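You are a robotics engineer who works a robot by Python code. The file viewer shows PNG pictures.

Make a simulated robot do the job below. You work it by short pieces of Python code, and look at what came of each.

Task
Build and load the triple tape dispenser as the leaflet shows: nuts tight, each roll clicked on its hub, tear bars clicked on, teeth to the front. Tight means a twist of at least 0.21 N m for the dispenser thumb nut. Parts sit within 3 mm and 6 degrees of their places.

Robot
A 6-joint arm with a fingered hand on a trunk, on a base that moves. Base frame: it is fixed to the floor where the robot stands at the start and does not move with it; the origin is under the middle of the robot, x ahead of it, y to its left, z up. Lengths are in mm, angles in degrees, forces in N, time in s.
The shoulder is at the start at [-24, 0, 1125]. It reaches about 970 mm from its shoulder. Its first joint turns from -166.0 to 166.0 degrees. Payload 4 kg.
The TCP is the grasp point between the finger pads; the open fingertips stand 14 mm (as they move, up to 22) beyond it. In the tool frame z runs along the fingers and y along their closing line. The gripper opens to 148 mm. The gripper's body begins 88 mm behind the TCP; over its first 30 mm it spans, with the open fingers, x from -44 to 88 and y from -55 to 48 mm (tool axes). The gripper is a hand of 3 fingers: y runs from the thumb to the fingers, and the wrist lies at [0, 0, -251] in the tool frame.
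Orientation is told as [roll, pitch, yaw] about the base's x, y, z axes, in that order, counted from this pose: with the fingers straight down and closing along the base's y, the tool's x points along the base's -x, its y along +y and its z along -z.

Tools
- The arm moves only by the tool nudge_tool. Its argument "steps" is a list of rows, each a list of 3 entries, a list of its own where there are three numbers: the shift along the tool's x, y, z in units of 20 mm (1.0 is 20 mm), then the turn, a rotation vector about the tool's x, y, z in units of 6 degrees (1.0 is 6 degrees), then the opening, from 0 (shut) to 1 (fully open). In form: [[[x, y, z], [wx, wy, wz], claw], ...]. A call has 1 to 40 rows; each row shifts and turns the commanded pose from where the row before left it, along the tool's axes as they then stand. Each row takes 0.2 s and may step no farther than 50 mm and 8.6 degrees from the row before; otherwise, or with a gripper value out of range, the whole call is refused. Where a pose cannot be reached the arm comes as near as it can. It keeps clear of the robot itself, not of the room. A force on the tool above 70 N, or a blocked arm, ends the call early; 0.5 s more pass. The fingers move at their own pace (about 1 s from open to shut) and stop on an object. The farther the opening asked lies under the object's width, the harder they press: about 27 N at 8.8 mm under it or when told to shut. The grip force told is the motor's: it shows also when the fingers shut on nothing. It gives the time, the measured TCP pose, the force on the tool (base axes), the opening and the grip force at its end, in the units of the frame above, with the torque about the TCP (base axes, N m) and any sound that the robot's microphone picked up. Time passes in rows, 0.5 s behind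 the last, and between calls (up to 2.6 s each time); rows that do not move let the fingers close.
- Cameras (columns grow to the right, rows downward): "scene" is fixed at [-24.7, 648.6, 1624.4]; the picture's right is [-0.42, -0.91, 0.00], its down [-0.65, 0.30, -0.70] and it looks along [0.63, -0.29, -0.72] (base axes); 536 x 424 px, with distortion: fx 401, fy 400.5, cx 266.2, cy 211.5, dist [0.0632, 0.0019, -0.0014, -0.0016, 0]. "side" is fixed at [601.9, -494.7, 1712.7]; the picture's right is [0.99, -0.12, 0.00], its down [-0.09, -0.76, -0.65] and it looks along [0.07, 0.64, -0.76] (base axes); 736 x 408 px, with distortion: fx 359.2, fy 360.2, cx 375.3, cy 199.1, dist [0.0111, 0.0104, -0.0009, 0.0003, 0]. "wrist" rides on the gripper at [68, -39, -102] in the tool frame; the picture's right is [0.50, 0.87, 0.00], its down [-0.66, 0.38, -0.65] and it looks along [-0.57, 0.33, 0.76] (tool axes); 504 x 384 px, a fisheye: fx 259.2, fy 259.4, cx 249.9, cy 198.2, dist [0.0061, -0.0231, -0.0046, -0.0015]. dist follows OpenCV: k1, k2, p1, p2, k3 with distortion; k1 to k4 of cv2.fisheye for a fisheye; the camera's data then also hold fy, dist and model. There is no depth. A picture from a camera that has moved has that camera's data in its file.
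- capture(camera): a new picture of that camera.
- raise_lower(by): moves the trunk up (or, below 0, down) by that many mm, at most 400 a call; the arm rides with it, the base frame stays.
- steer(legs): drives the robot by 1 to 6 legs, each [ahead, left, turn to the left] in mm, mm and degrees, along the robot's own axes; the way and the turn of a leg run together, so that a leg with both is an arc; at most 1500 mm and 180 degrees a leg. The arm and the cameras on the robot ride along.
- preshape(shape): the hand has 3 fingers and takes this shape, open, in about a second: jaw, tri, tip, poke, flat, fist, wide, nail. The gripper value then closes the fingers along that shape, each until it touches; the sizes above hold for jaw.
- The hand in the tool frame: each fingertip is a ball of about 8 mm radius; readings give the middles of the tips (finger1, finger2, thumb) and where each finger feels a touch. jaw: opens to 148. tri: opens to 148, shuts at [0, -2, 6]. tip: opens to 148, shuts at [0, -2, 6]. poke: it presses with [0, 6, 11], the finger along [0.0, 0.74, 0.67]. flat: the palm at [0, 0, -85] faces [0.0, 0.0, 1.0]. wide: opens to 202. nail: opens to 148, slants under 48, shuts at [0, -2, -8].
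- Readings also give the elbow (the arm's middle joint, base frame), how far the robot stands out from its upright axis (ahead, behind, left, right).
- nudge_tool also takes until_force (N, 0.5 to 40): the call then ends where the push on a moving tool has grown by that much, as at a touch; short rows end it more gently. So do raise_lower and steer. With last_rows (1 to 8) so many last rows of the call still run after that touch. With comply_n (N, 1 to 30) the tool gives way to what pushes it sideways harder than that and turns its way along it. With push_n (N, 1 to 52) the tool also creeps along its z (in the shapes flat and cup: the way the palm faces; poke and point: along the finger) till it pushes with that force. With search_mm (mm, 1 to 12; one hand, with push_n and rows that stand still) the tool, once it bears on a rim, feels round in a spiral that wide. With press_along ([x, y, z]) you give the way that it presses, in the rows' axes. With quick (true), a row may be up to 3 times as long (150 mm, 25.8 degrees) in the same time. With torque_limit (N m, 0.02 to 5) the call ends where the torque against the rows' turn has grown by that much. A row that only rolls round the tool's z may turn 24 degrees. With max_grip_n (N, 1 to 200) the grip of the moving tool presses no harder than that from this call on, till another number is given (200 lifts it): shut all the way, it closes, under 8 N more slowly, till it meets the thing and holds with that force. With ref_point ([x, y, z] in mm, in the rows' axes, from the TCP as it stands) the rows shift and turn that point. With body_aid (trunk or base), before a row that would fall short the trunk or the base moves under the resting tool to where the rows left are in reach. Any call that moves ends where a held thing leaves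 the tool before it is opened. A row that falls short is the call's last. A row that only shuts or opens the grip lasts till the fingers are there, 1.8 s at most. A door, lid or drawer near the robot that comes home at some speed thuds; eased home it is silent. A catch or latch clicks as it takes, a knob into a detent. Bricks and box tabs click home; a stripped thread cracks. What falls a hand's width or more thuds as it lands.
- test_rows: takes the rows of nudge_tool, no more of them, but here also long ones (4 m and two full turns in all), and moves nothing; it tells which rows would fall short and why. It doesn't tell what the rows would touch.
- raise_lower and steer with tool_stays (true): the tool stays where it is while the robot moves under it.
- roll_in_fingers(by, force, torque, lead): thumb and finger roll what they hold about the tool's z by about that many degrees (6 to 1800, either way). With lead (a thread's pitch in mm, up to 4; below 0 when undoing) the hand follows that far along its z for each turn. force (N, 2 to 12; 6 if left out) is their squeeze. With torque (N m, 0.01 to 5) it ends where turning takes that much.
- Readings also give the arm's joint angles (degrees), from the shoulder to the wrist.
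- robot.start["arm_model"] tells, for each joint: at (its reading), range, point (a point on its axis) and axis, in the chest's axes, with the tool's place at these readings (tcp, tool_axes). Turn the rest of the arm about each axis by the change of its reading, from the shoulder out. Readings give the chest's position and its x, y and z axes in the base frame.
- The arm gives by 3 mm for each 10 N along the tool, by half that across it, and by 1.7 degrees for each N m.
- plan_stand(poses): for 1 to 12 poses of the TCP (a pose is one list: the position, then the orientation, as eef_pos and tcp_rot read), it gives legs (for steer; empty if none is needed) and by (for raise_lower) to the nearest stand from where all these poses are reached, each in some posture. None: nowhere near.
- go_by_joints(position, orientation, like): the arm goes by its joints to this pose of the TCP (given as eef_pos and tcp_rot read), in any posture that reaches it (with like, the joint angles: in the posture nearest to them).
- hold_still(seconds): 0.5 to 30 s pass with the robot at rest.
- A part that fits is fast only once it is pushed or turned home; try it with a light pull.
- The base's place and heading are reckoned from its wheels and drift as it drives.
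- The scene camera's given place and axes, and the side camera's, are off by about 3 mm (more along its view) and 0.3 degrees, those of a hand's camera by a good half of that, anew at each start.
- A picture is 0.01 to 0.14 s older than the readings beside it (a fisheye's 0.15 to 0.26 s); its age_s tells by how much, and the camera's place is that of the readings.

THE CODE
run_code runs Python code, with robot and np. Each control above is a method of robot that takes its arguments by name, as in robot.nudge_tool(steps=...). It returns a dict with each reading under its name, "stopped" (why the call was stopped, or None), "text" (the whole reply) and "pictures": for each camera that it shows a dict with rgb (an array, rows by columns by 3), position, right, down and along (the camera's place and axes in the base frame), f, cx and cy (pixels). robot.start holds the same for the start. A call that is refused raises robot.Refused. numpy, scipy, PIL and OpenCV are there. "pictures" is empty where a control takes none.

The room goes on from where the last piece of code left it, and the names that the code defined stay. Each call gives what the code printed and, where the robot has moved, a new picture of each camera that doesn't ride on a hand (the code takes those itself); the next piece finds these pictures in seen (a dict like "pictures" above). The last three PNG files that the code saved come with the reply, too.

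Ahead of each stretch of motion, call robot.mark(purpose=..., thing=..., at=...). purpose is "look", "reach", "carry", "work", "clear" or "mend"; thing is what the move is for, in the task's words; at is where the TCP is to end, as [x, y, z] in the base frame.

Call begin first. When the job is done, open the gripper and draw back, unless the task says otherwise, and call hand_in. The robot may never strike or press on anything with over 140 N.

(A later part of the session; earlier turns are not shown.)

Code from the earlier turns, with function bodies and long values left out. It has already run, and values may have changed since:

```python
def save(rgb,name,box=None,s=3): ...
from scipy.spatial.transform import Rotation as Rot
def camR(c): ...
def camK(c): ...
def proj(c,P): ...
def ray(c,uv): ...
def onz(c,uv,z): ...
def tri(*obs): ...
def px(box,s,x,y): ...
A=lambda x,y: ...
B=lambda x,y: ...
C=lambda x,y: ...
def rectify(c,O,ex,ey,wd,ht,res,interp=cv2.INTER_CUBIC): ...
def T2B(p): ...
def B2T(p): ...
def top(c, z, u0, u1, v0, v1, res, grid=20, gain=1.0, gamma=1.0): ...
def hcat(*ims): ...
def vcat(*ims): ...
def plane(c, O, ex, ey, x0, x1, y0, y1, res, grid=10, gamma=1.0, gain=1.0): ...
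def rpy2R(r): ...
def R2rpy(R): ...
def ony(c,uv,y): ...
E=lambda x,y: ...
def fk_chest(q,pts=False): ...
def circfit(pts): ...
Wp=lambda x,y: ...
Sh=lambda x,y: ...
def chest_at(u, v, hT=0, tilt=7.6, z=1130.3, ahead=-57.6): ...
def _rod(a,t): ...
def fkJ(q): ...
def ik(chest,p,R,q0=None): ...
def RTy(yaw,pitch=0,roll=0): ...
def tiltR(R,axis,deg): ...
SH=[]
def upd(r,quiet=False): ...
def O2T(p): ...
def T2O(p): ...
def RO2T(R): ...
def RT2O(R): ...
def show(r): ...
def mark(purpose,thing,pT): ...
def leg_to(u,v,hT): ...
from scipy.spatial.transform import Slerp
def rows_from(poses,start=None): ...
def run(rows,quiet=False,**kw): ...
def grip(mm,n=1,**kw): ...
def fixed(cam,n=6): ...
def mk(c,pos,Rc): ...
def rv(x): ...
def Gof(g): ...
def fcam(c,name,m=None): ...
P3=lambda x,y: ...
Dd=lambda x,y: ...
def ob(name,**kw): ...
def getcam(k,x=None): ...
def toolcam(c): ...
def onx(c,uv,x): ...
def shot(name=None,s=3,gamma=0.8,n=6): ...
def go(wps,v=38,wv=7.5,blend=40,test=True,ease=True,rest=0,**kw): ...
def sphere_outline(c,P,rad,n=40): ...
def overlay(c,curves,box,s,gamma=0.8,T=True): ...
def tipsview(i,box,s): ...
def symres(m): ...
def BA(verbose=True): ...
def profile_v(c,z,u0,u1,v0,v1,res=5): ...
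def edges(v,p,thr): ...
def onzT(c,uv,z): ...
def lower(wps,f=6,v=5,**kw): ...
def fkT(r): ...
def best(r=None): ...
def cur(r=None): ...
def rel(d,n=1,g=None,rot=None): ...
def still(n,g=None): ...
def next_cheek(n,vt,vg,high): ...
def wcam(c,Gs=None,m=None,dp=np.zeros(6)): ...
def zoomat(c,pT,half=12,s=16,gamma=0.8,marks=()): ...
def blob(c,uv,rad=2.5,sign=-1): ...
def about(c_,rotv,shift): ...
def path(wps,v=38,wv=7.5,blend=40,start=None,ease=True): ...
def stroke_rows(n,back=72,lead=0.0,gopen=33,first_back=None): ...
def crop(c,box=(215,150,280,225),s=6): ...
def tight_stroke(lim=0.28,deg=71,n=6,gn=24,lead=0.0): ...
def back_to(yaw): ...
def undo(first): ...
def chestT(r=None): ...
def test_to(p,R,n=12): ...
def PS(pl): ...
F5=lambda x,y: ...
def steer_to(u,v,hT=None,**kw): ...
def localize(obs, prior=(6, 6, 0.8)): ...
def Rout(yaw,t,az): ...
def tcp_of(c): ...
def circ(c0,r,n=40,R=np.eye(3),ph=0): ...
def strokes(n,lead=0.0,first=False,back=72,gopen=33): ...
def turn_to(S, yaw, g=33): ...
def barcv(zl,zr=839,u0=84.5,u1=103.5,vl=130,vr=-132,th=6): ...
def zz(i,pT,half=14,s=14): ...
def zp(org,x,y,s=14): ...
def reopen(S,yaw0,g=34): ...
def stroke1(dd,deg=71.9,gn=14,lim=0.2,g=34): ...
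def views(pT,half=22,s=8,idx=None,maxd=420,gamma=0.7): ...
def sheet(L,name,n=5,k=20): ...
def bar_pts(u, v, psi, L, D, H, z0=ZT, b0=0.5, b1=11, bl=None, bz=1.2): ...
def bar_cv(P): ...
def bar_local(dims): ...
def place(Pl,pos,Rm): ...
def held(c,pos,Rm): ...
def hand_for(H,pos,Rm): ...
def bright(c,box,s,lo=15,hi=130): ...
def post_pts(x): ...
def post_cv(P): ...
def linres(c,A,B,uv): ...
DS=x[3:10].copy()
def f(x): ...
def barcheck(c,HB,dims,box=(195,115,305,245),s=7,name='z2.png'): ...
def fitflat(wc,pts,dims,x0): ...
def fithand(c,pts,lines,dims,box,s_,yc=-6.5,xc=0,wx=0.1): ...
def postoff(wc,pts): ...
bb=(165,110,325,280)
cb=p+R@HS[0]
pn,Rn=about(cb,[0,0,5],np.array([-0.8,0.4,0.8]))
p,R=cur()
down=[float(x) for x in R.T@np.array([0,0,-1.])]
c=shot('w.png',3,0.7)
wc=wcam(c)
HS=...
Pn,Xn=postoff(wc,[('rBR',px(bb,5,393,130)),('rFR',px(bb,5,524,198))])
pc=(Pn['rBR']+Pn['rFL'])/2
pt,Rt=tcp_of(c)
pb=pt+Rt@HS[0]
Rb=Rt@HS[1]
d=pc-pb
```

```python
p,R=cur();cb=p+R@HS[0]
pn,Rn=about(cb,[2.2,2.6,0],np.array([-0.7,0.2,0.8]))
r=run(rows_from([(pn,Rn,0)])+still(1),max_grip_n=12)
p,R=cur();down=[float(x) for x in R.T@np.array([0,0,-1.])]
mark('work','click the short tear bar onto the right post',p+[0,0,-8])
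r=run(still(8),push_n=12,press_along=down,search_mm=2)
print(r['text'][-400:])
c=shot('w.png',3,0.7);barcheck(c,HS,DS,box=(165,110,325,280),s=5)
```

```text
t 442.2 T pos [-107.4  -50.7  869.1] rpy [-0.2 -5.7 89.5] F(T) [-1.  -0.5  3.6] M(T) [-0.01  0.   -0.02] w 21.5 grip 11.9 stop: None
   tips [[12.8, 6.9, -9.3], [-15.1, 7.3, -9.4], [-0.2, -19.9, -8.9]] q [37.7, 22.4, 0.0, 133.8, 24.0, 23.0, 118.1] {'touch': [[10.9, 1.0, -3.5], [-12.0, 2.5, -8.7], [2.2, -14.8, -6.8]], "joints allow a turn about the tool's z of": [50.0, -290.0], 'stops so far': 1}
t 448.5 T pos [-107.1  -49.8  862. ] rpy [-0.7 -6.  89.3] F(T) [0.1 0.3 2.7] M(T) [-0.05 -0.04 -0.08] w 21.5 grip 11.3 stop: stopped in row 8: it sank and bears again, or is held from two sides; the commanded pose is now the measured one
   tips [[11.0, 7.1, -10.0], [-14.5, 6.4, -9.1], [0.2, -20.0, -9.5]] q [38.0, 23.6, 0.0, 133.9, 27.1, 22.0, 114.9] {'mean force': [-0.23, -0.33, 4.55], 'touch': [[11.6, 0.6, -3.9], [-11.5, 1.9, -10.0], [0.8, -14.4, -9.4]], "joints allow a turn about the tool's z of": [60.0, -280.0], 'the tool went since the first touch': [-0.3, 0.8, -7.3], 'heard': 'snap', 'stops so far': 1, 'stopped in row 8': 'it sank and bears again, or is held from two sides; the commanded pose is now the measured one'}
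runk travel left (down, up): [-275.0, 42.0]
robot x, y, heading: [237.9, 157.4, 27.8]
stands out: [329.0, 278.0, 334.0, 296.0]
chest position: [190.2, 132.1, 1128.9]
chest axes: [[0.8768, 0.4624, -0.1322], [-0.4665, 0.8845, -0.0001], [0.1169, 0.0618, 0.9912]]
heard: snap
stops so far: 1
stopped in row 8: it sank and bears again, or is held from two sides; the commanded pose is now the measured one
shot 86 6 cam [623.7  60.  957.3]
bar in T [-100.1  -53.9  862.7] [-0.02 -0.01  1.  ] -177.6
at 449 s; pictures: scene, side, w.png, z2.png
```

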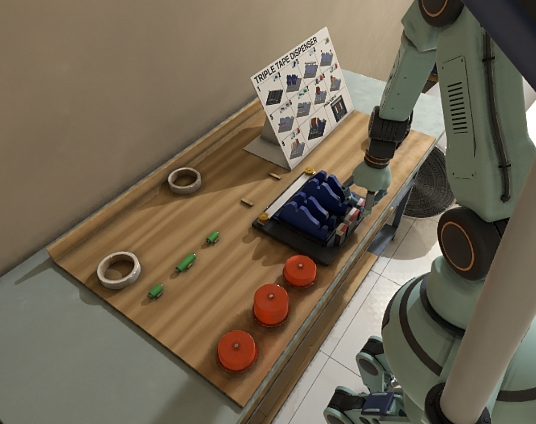

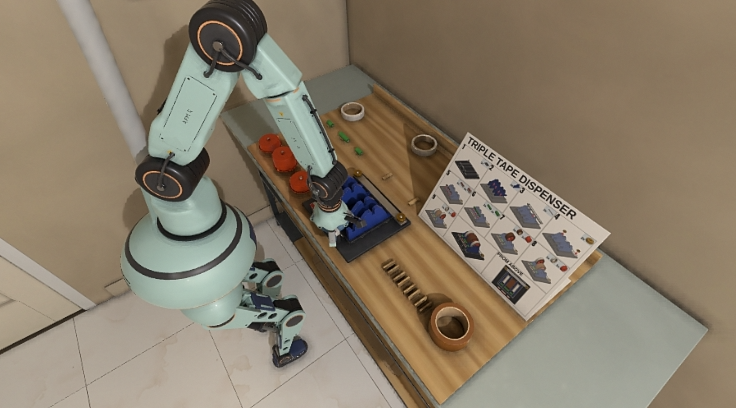

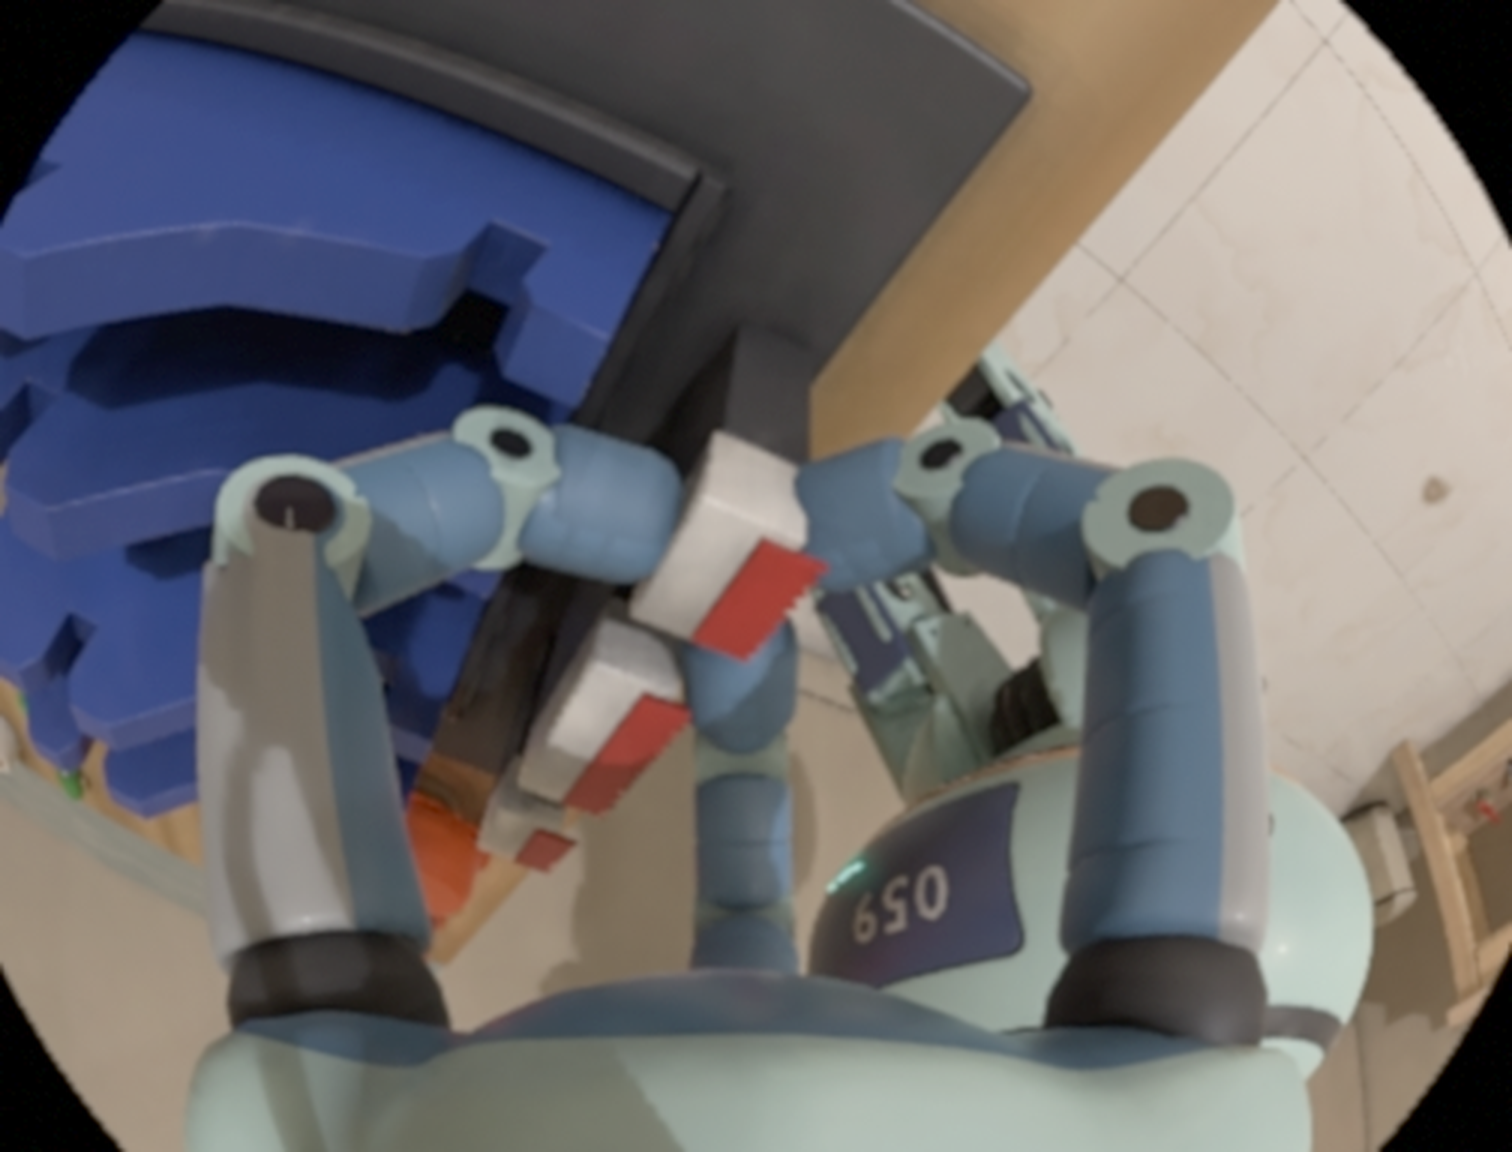

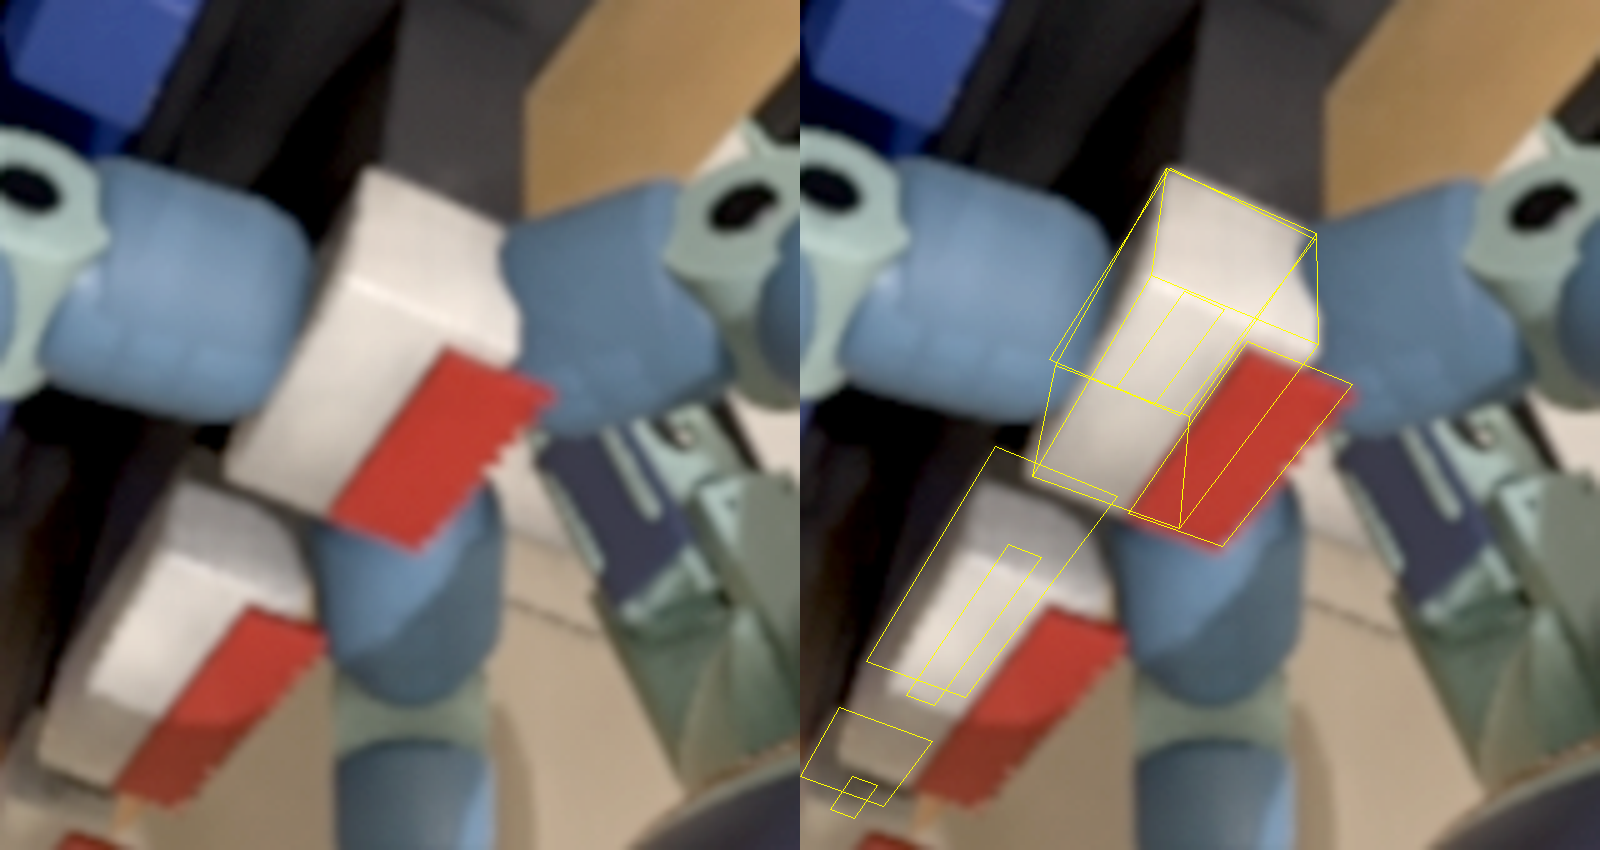

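```python
mark('work','light pull on the short tear bar',cur()[0]+[0,0,2])
r=run(rel([0,0,3.2],3)+still(2))
sheet(views([175,235,820],half=32,maxd=260),'z2.png',k=15);sheet(views([175,335,820],half=45,maxd=330),'z3.png',k=10)
```

```text
t 449.6 T pos [-107.4  -50.4  864.1] rpy [-0.7 -6.1 89.3] F(T) [-2.6  2.9 -2.8] M(T) [-0.01  0.03  0.  ] w 21.0 grip 12.1 stop: None
   tips [[12.4, 7.0, -8.8], [-14.5, 6.4, -9.1], [0.2, -20.0, -9.5]] q [38.1, 23.4, 0.0, 133.8, 26.6, 22.4, 115.3] {'mean force': [-2.63, 0.99, -2.54], 'touch': [[10.8, 1.1, -6.9], [-11.6, 2.7, -9.7], [0.6, -14.9, -10.0]], "joints allow a turn about the tool's z of": [60.0, -290.0], 'heard': 'pop', 'stops so far': 1}
at 450 s; pictures: scene, side, z2.png, z3.png
```

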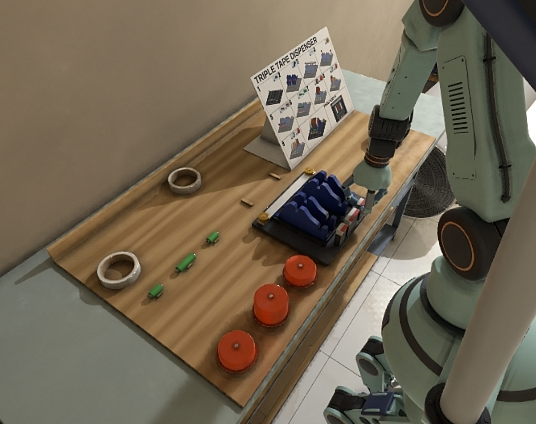

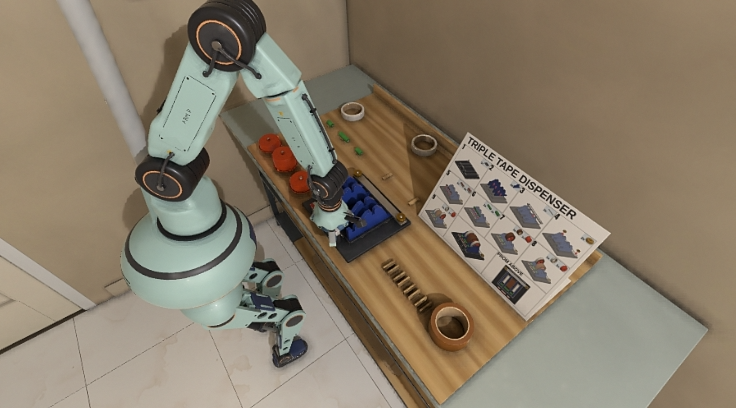

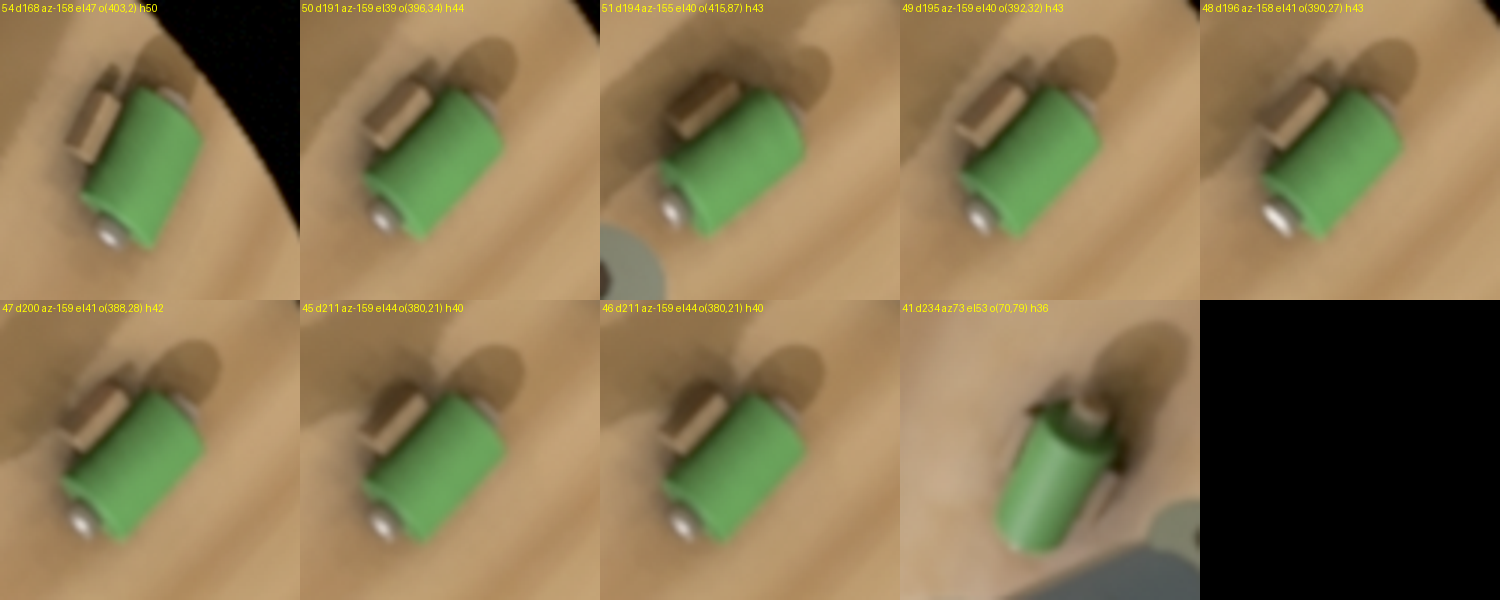

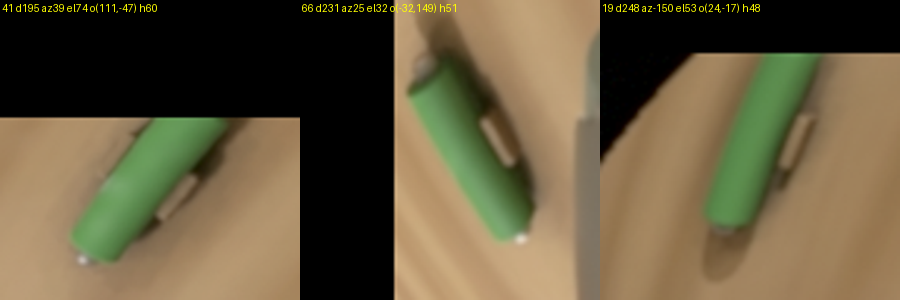

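```python
c=shot('w.png',3,0.7)
bb2=(150,125,290,300)
hcat(*[overlay(bright(wcam(SH[i]),0,0,10,200),[],bb2,6,0.7) for i in (86,87)]).save('z2.png')
```

```text
shot 87 6 cam [624.7  58.1 958.6]
at 450 s; pictures: w.png, z2.png
```

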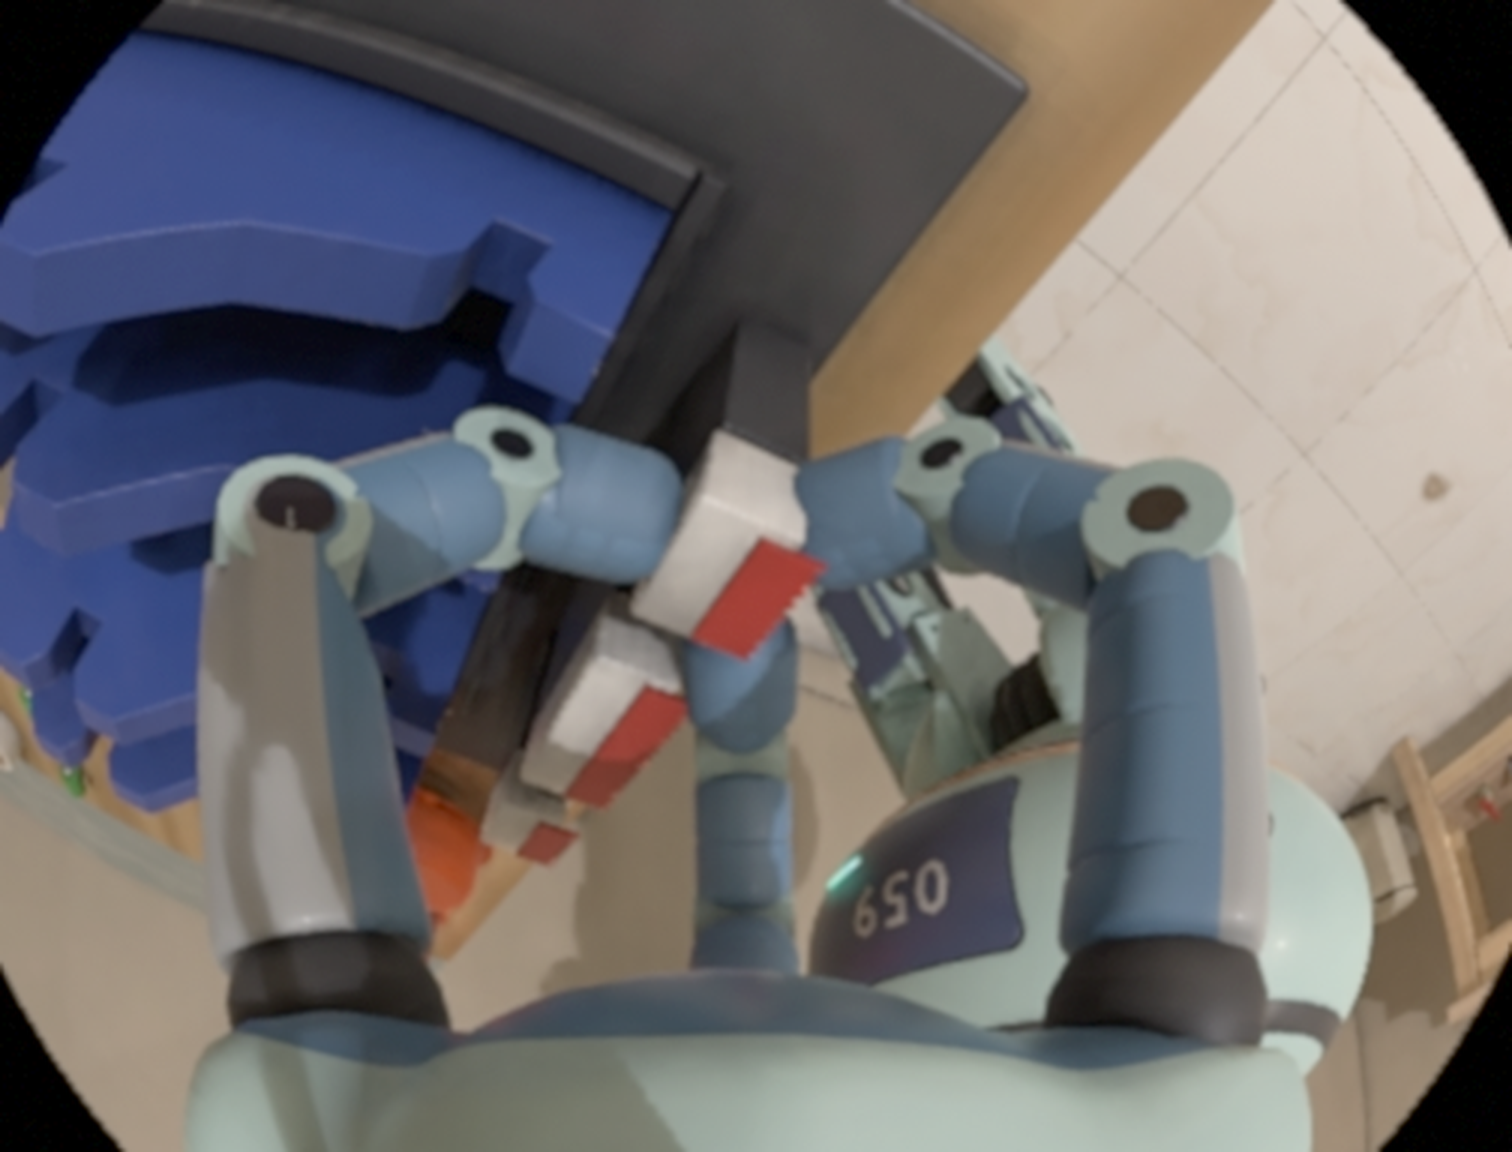

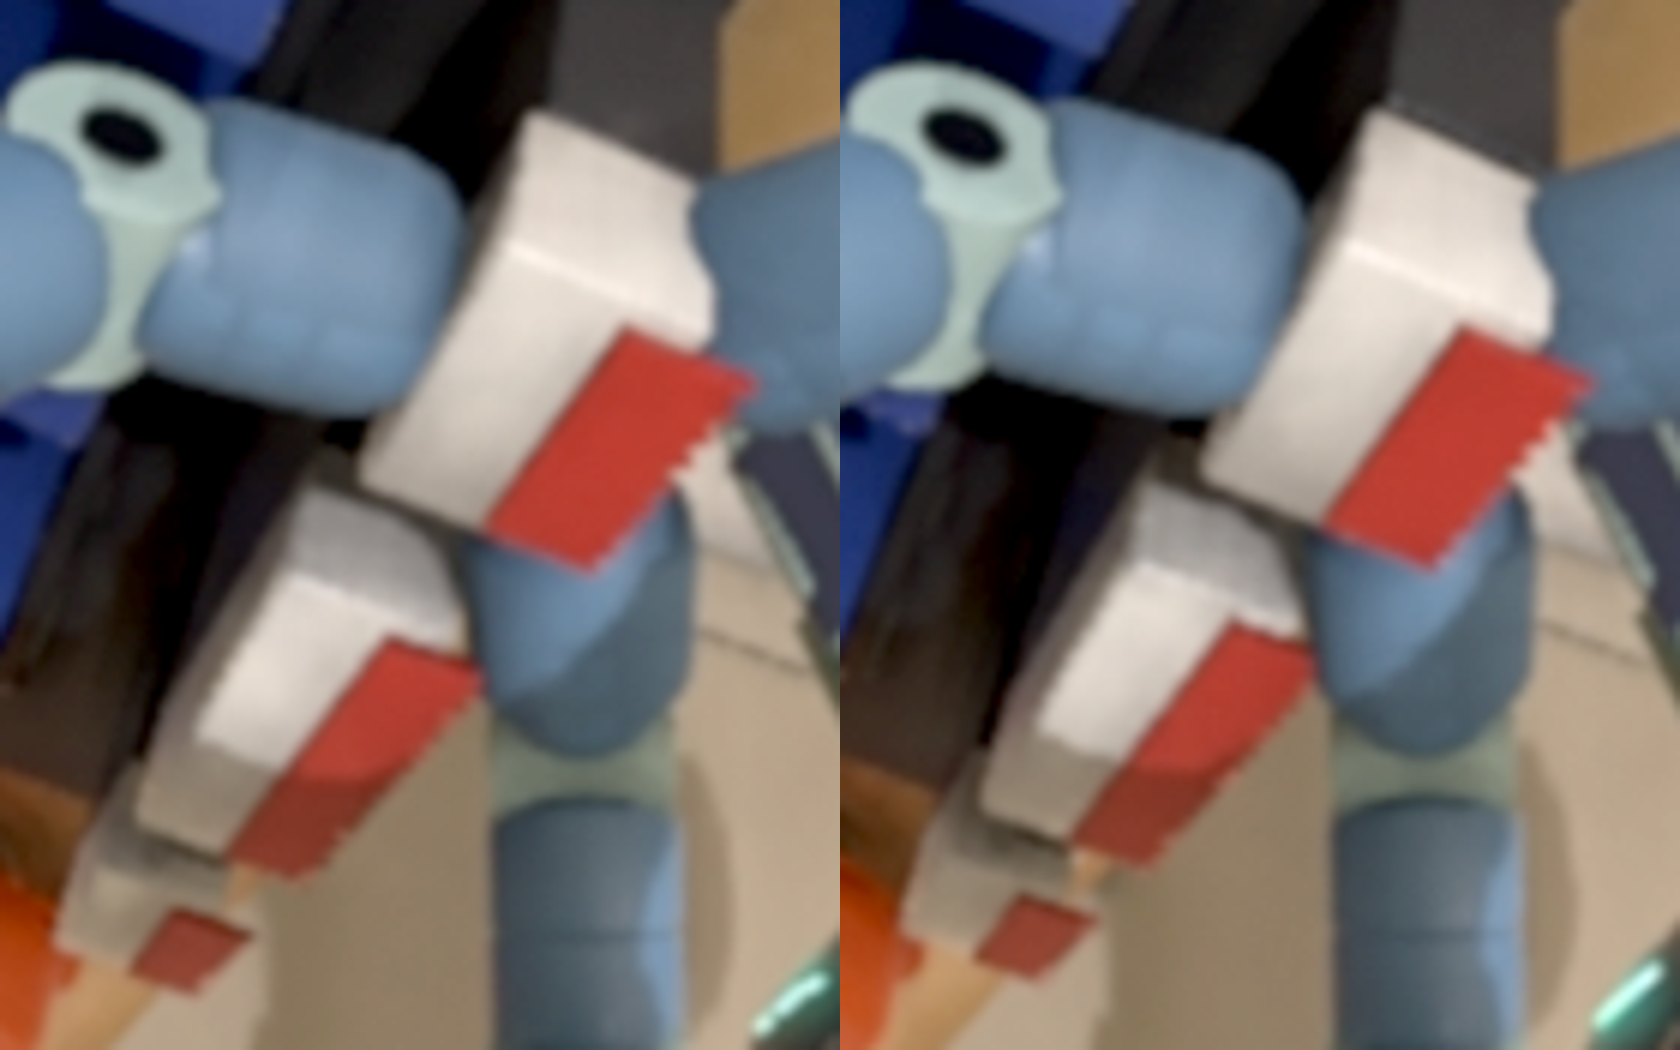

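```python
p,R=cur();down=[float(x) for x in R.T@np.array([0,0,-1.])]
mark('mend','short tear bar: lift clear and press home again',p+[0,0,-2.5])
r=run(rel([-0.4,0.2,8.5],4)+still(2))
r=run(rel([0,0,-6],3)+still(8),push_n=16,press_along=down,max_grip_n=16)
c=shot('w.png',3,0.7);barcheck(c,HS,DS,box=(165,110,325,280),s=5)
```

```text
t 450.9 T pos [-106.8  -49.9  873. ] rpy [-0.7 -6.1 89.4] F(T) [0.3 0.1 0.1] M(T) [ 0.02 -0.    0.  ] w 20.6 grip 8.6 stop: None
   tips [[13.7, 5.1, -9.8], [-14.2, 8.2, -9.0], [-0.3, -18.8, -8.7]] q [38.1, 21.9, 0.0, 133.9, 25.0, 23.7, 116.9] {'mean force': [-0.36, 0.38, -0.04], 'touch': [[13.3, 1.0, -7.5], [-9.7, 4.1, -10.6], [0.8, -13.7, -8.4]], "joints allow a turn about the tool's z of": [50.0, -290.0], 'stops so far': 1}
t 453.3 T pos [-106.4  -49.1  864.4] rpy [-0.9 -6.1 89.4] F(T) [ 2.2  3.4 14.2] M(T) [ 0.04 -0.07 -0.04] w 22.0 grip 16.2 stop: None
   tips [[9.0, 7.3, -12.5], [-13.3, 7.4, -11.3], [-0.6, -19.8, -10.8]] q [38.1, 23.3, 0.0, 133.8, 26.9, 22.5, 115.0] {'mean force': [0.48, 4.12, 15.48], 'touch': [[9.2, 1.8, -11.0], [-9.9, 4.9, -7.8], [1.8, -13.9, -8.7]], "joints allow a turn about the tool's z of": [60.0, -280.0], 'stops so far': 1}
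shot 88 6 cam [625.3  60.  959.9]
bar in T [-99.3 -53.5 865.1] [-0.02 -0.01  1.  ] -177.5
at 453 s; pictures: scene, side, w.png, z2.png
```

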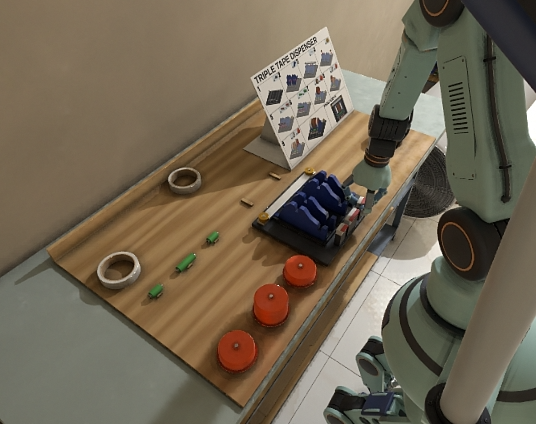

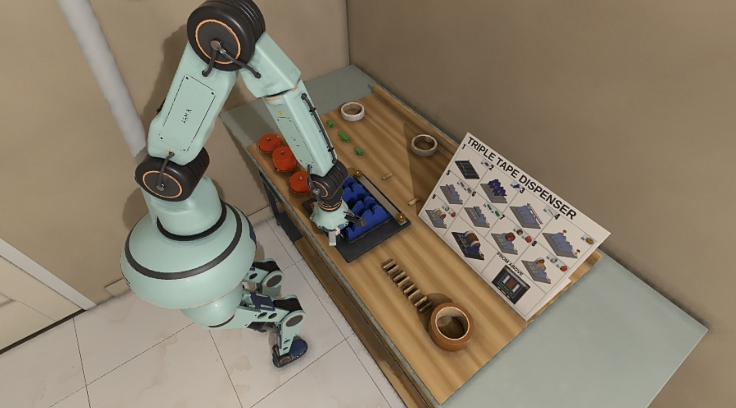

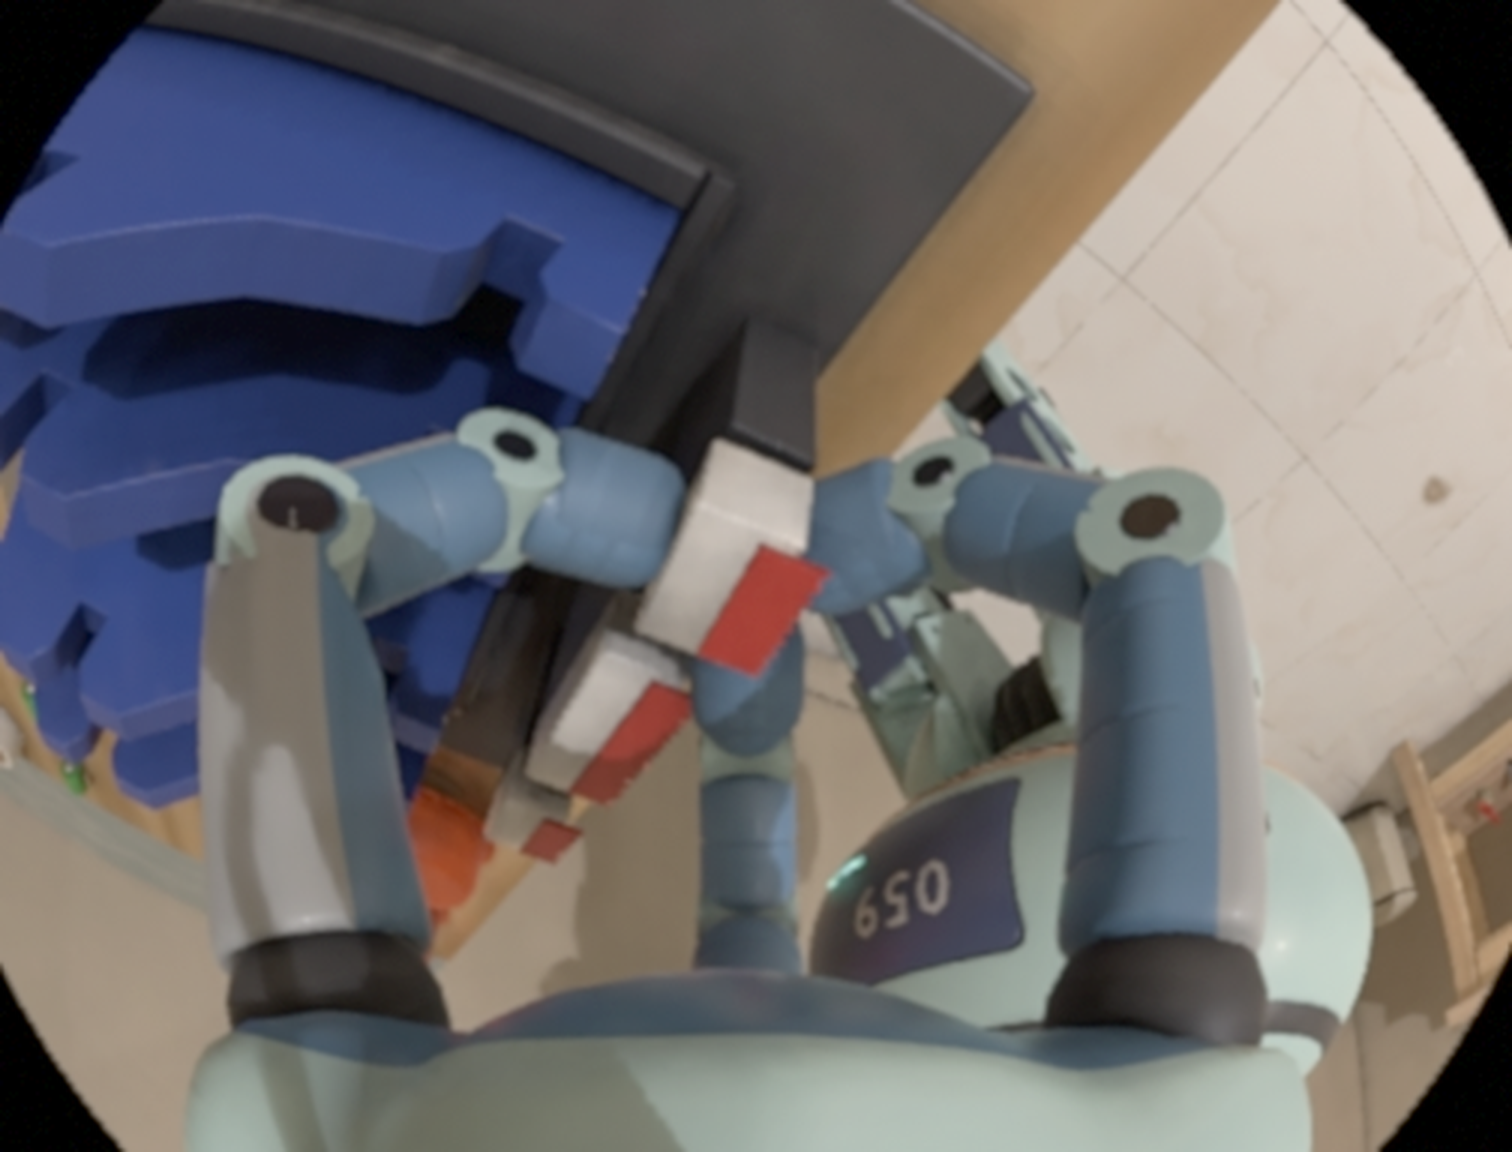

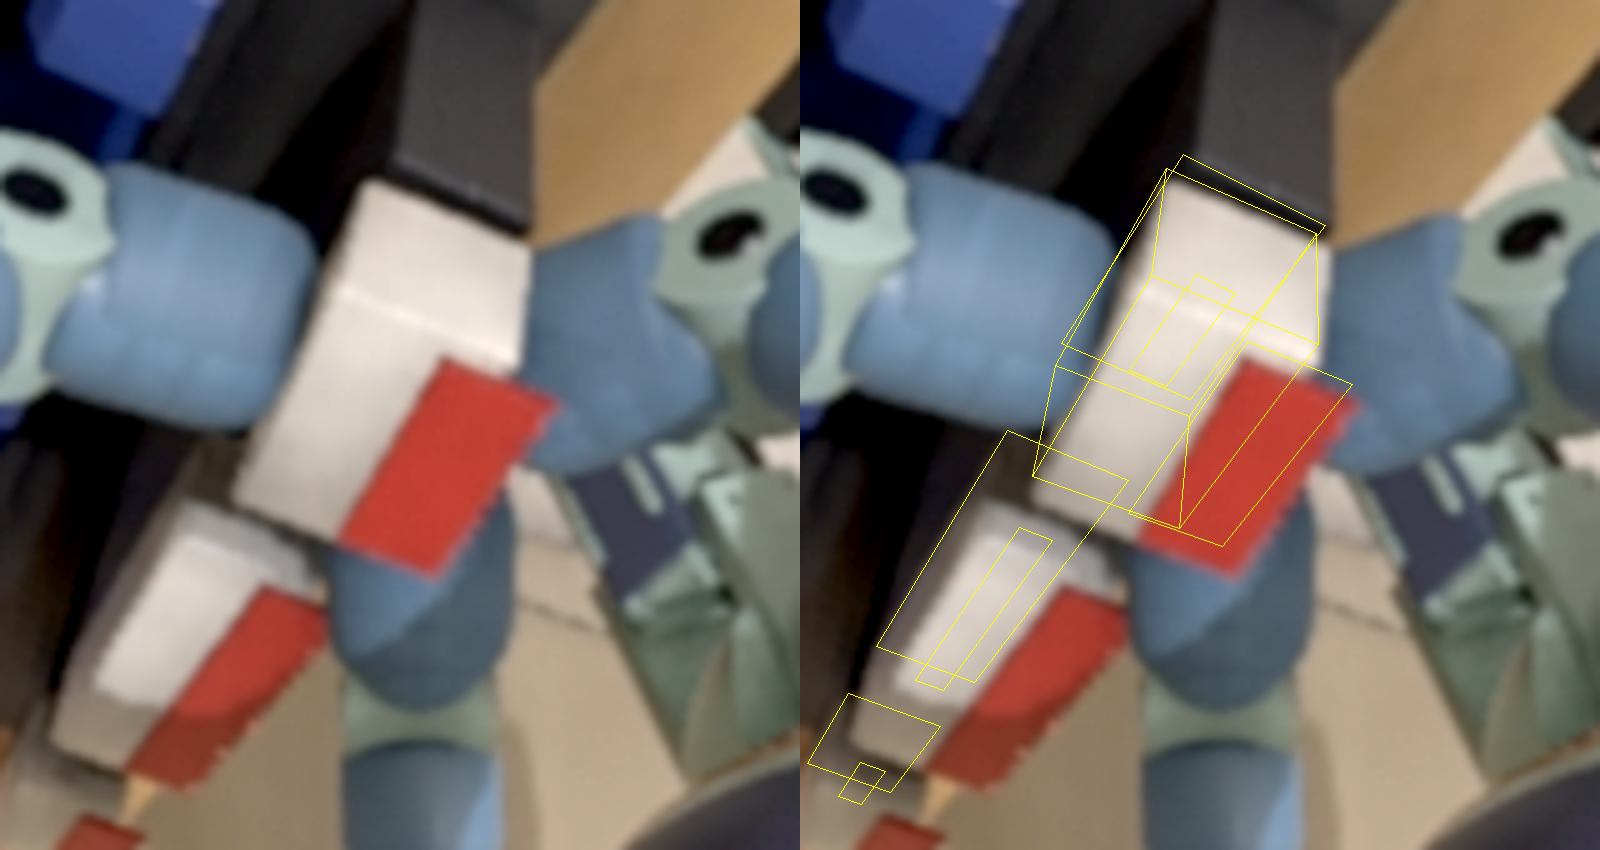

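```python
wc=wcam(c)
HS=fithand(c,[('BL0',368,178),('FL0',533,246),('BL1',338,290),('FL1',520,362),('bBL',441,355),('bFL',563,403),('bFR',434,583),('bBR',333,542),('BR1',230,500)],[],DS,bb,5,yc=-6.5,wx=0.1)
Pn,Xn=postoff(wc,[('rBR',px(bb,5,394,153)),('rFR',px(bb,5,532,222))])
pc=(Pn['rBR']+Pn['rFL'])/2;pt,Rt=tcp_of(c);pb=pt+Rt@HS[0];Rb=Rt@HS[1];d=pc-pb;print(pc,pb,d,Rb[:,2],np.degrees(np.arctan2(Rb[1,0],Rb[0,0])))
```

```text
[ 7.  -7.2 -7.3 -4.7  5.6 -6.5] [ 0.2 -0.2 -0.3  0.1  0.  -0.8  0.2 -0.2  0.4  0.6 -0.9  0.4 -0.  -0.5 -0.1  0.2  0.6  0.5  0.6 -0.9]
[-0.6 -0.5 -0.  -0.2] [-0.3 -0.2  0.4  0.2 -0.  -0.2]
[-100.58  -53.89  861.99] [-99.43 -56.91 871.24] [-1.15  3.01 -9.25] [ 0.06 -0.    1.  ] -173.9437077393936
at 453 s; pictures: z3.png
```

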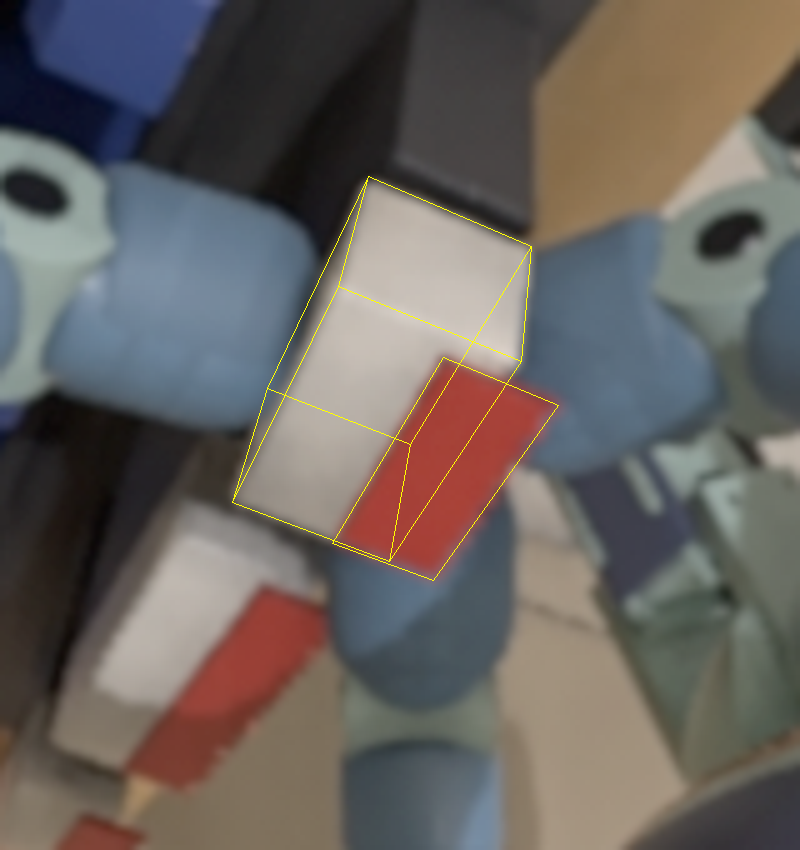

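```python
p,R=cur();cb=p+R@HS[0]
pn,Rn=about(cb,[0,-1.5,-4],np.array([-0.9,1.8,8.5]))
run(rel([0,0,7],2),quiet=True,max_grip_n=10)
r=go([(pn,Rn,None)],v=4,wv=2.5,rest=3,ease=False)
c=shot('w.png',3,0.7);barcheck(c,HS,DS,box=(165,110,325,280),s=5)
```

```text
t 455.3 T pos [-107.1  -47.3  872.7] rpy [-2.3 -6.2 85.6] F(T) [ 0.1 -0.5 -0.7] M(T) [ 0.01 -0.02  0.  ] w 20.0 grip 6.8 stop: None
   tips [[12.5, 6.7, -9.4], [-12.8, 8.1, -10.7], [0.0, -19.1, -9.1]] q [38.8, 21.4, 0.0, 135.7, 31.8, 21.7, 113.4] {'mean force': [-0.17, 0.23, -0.14], 'touch': [[11.7, 1.0, -8.5], [-8.8, 4.4, -10.5], [0.8, -14.4, -10.4]], "joints allow a turn about the tool's z of": [60.0, -280.0], 'stops so far': 1}
shot 89 6 cam [617.8  55.6 966.9]
bar in T [-100.7  -55.4  879.1] [ 0.03 -0.01  1.  ] -178.0
at 455 s; pictures: scene, side, w.png, z2.png
```

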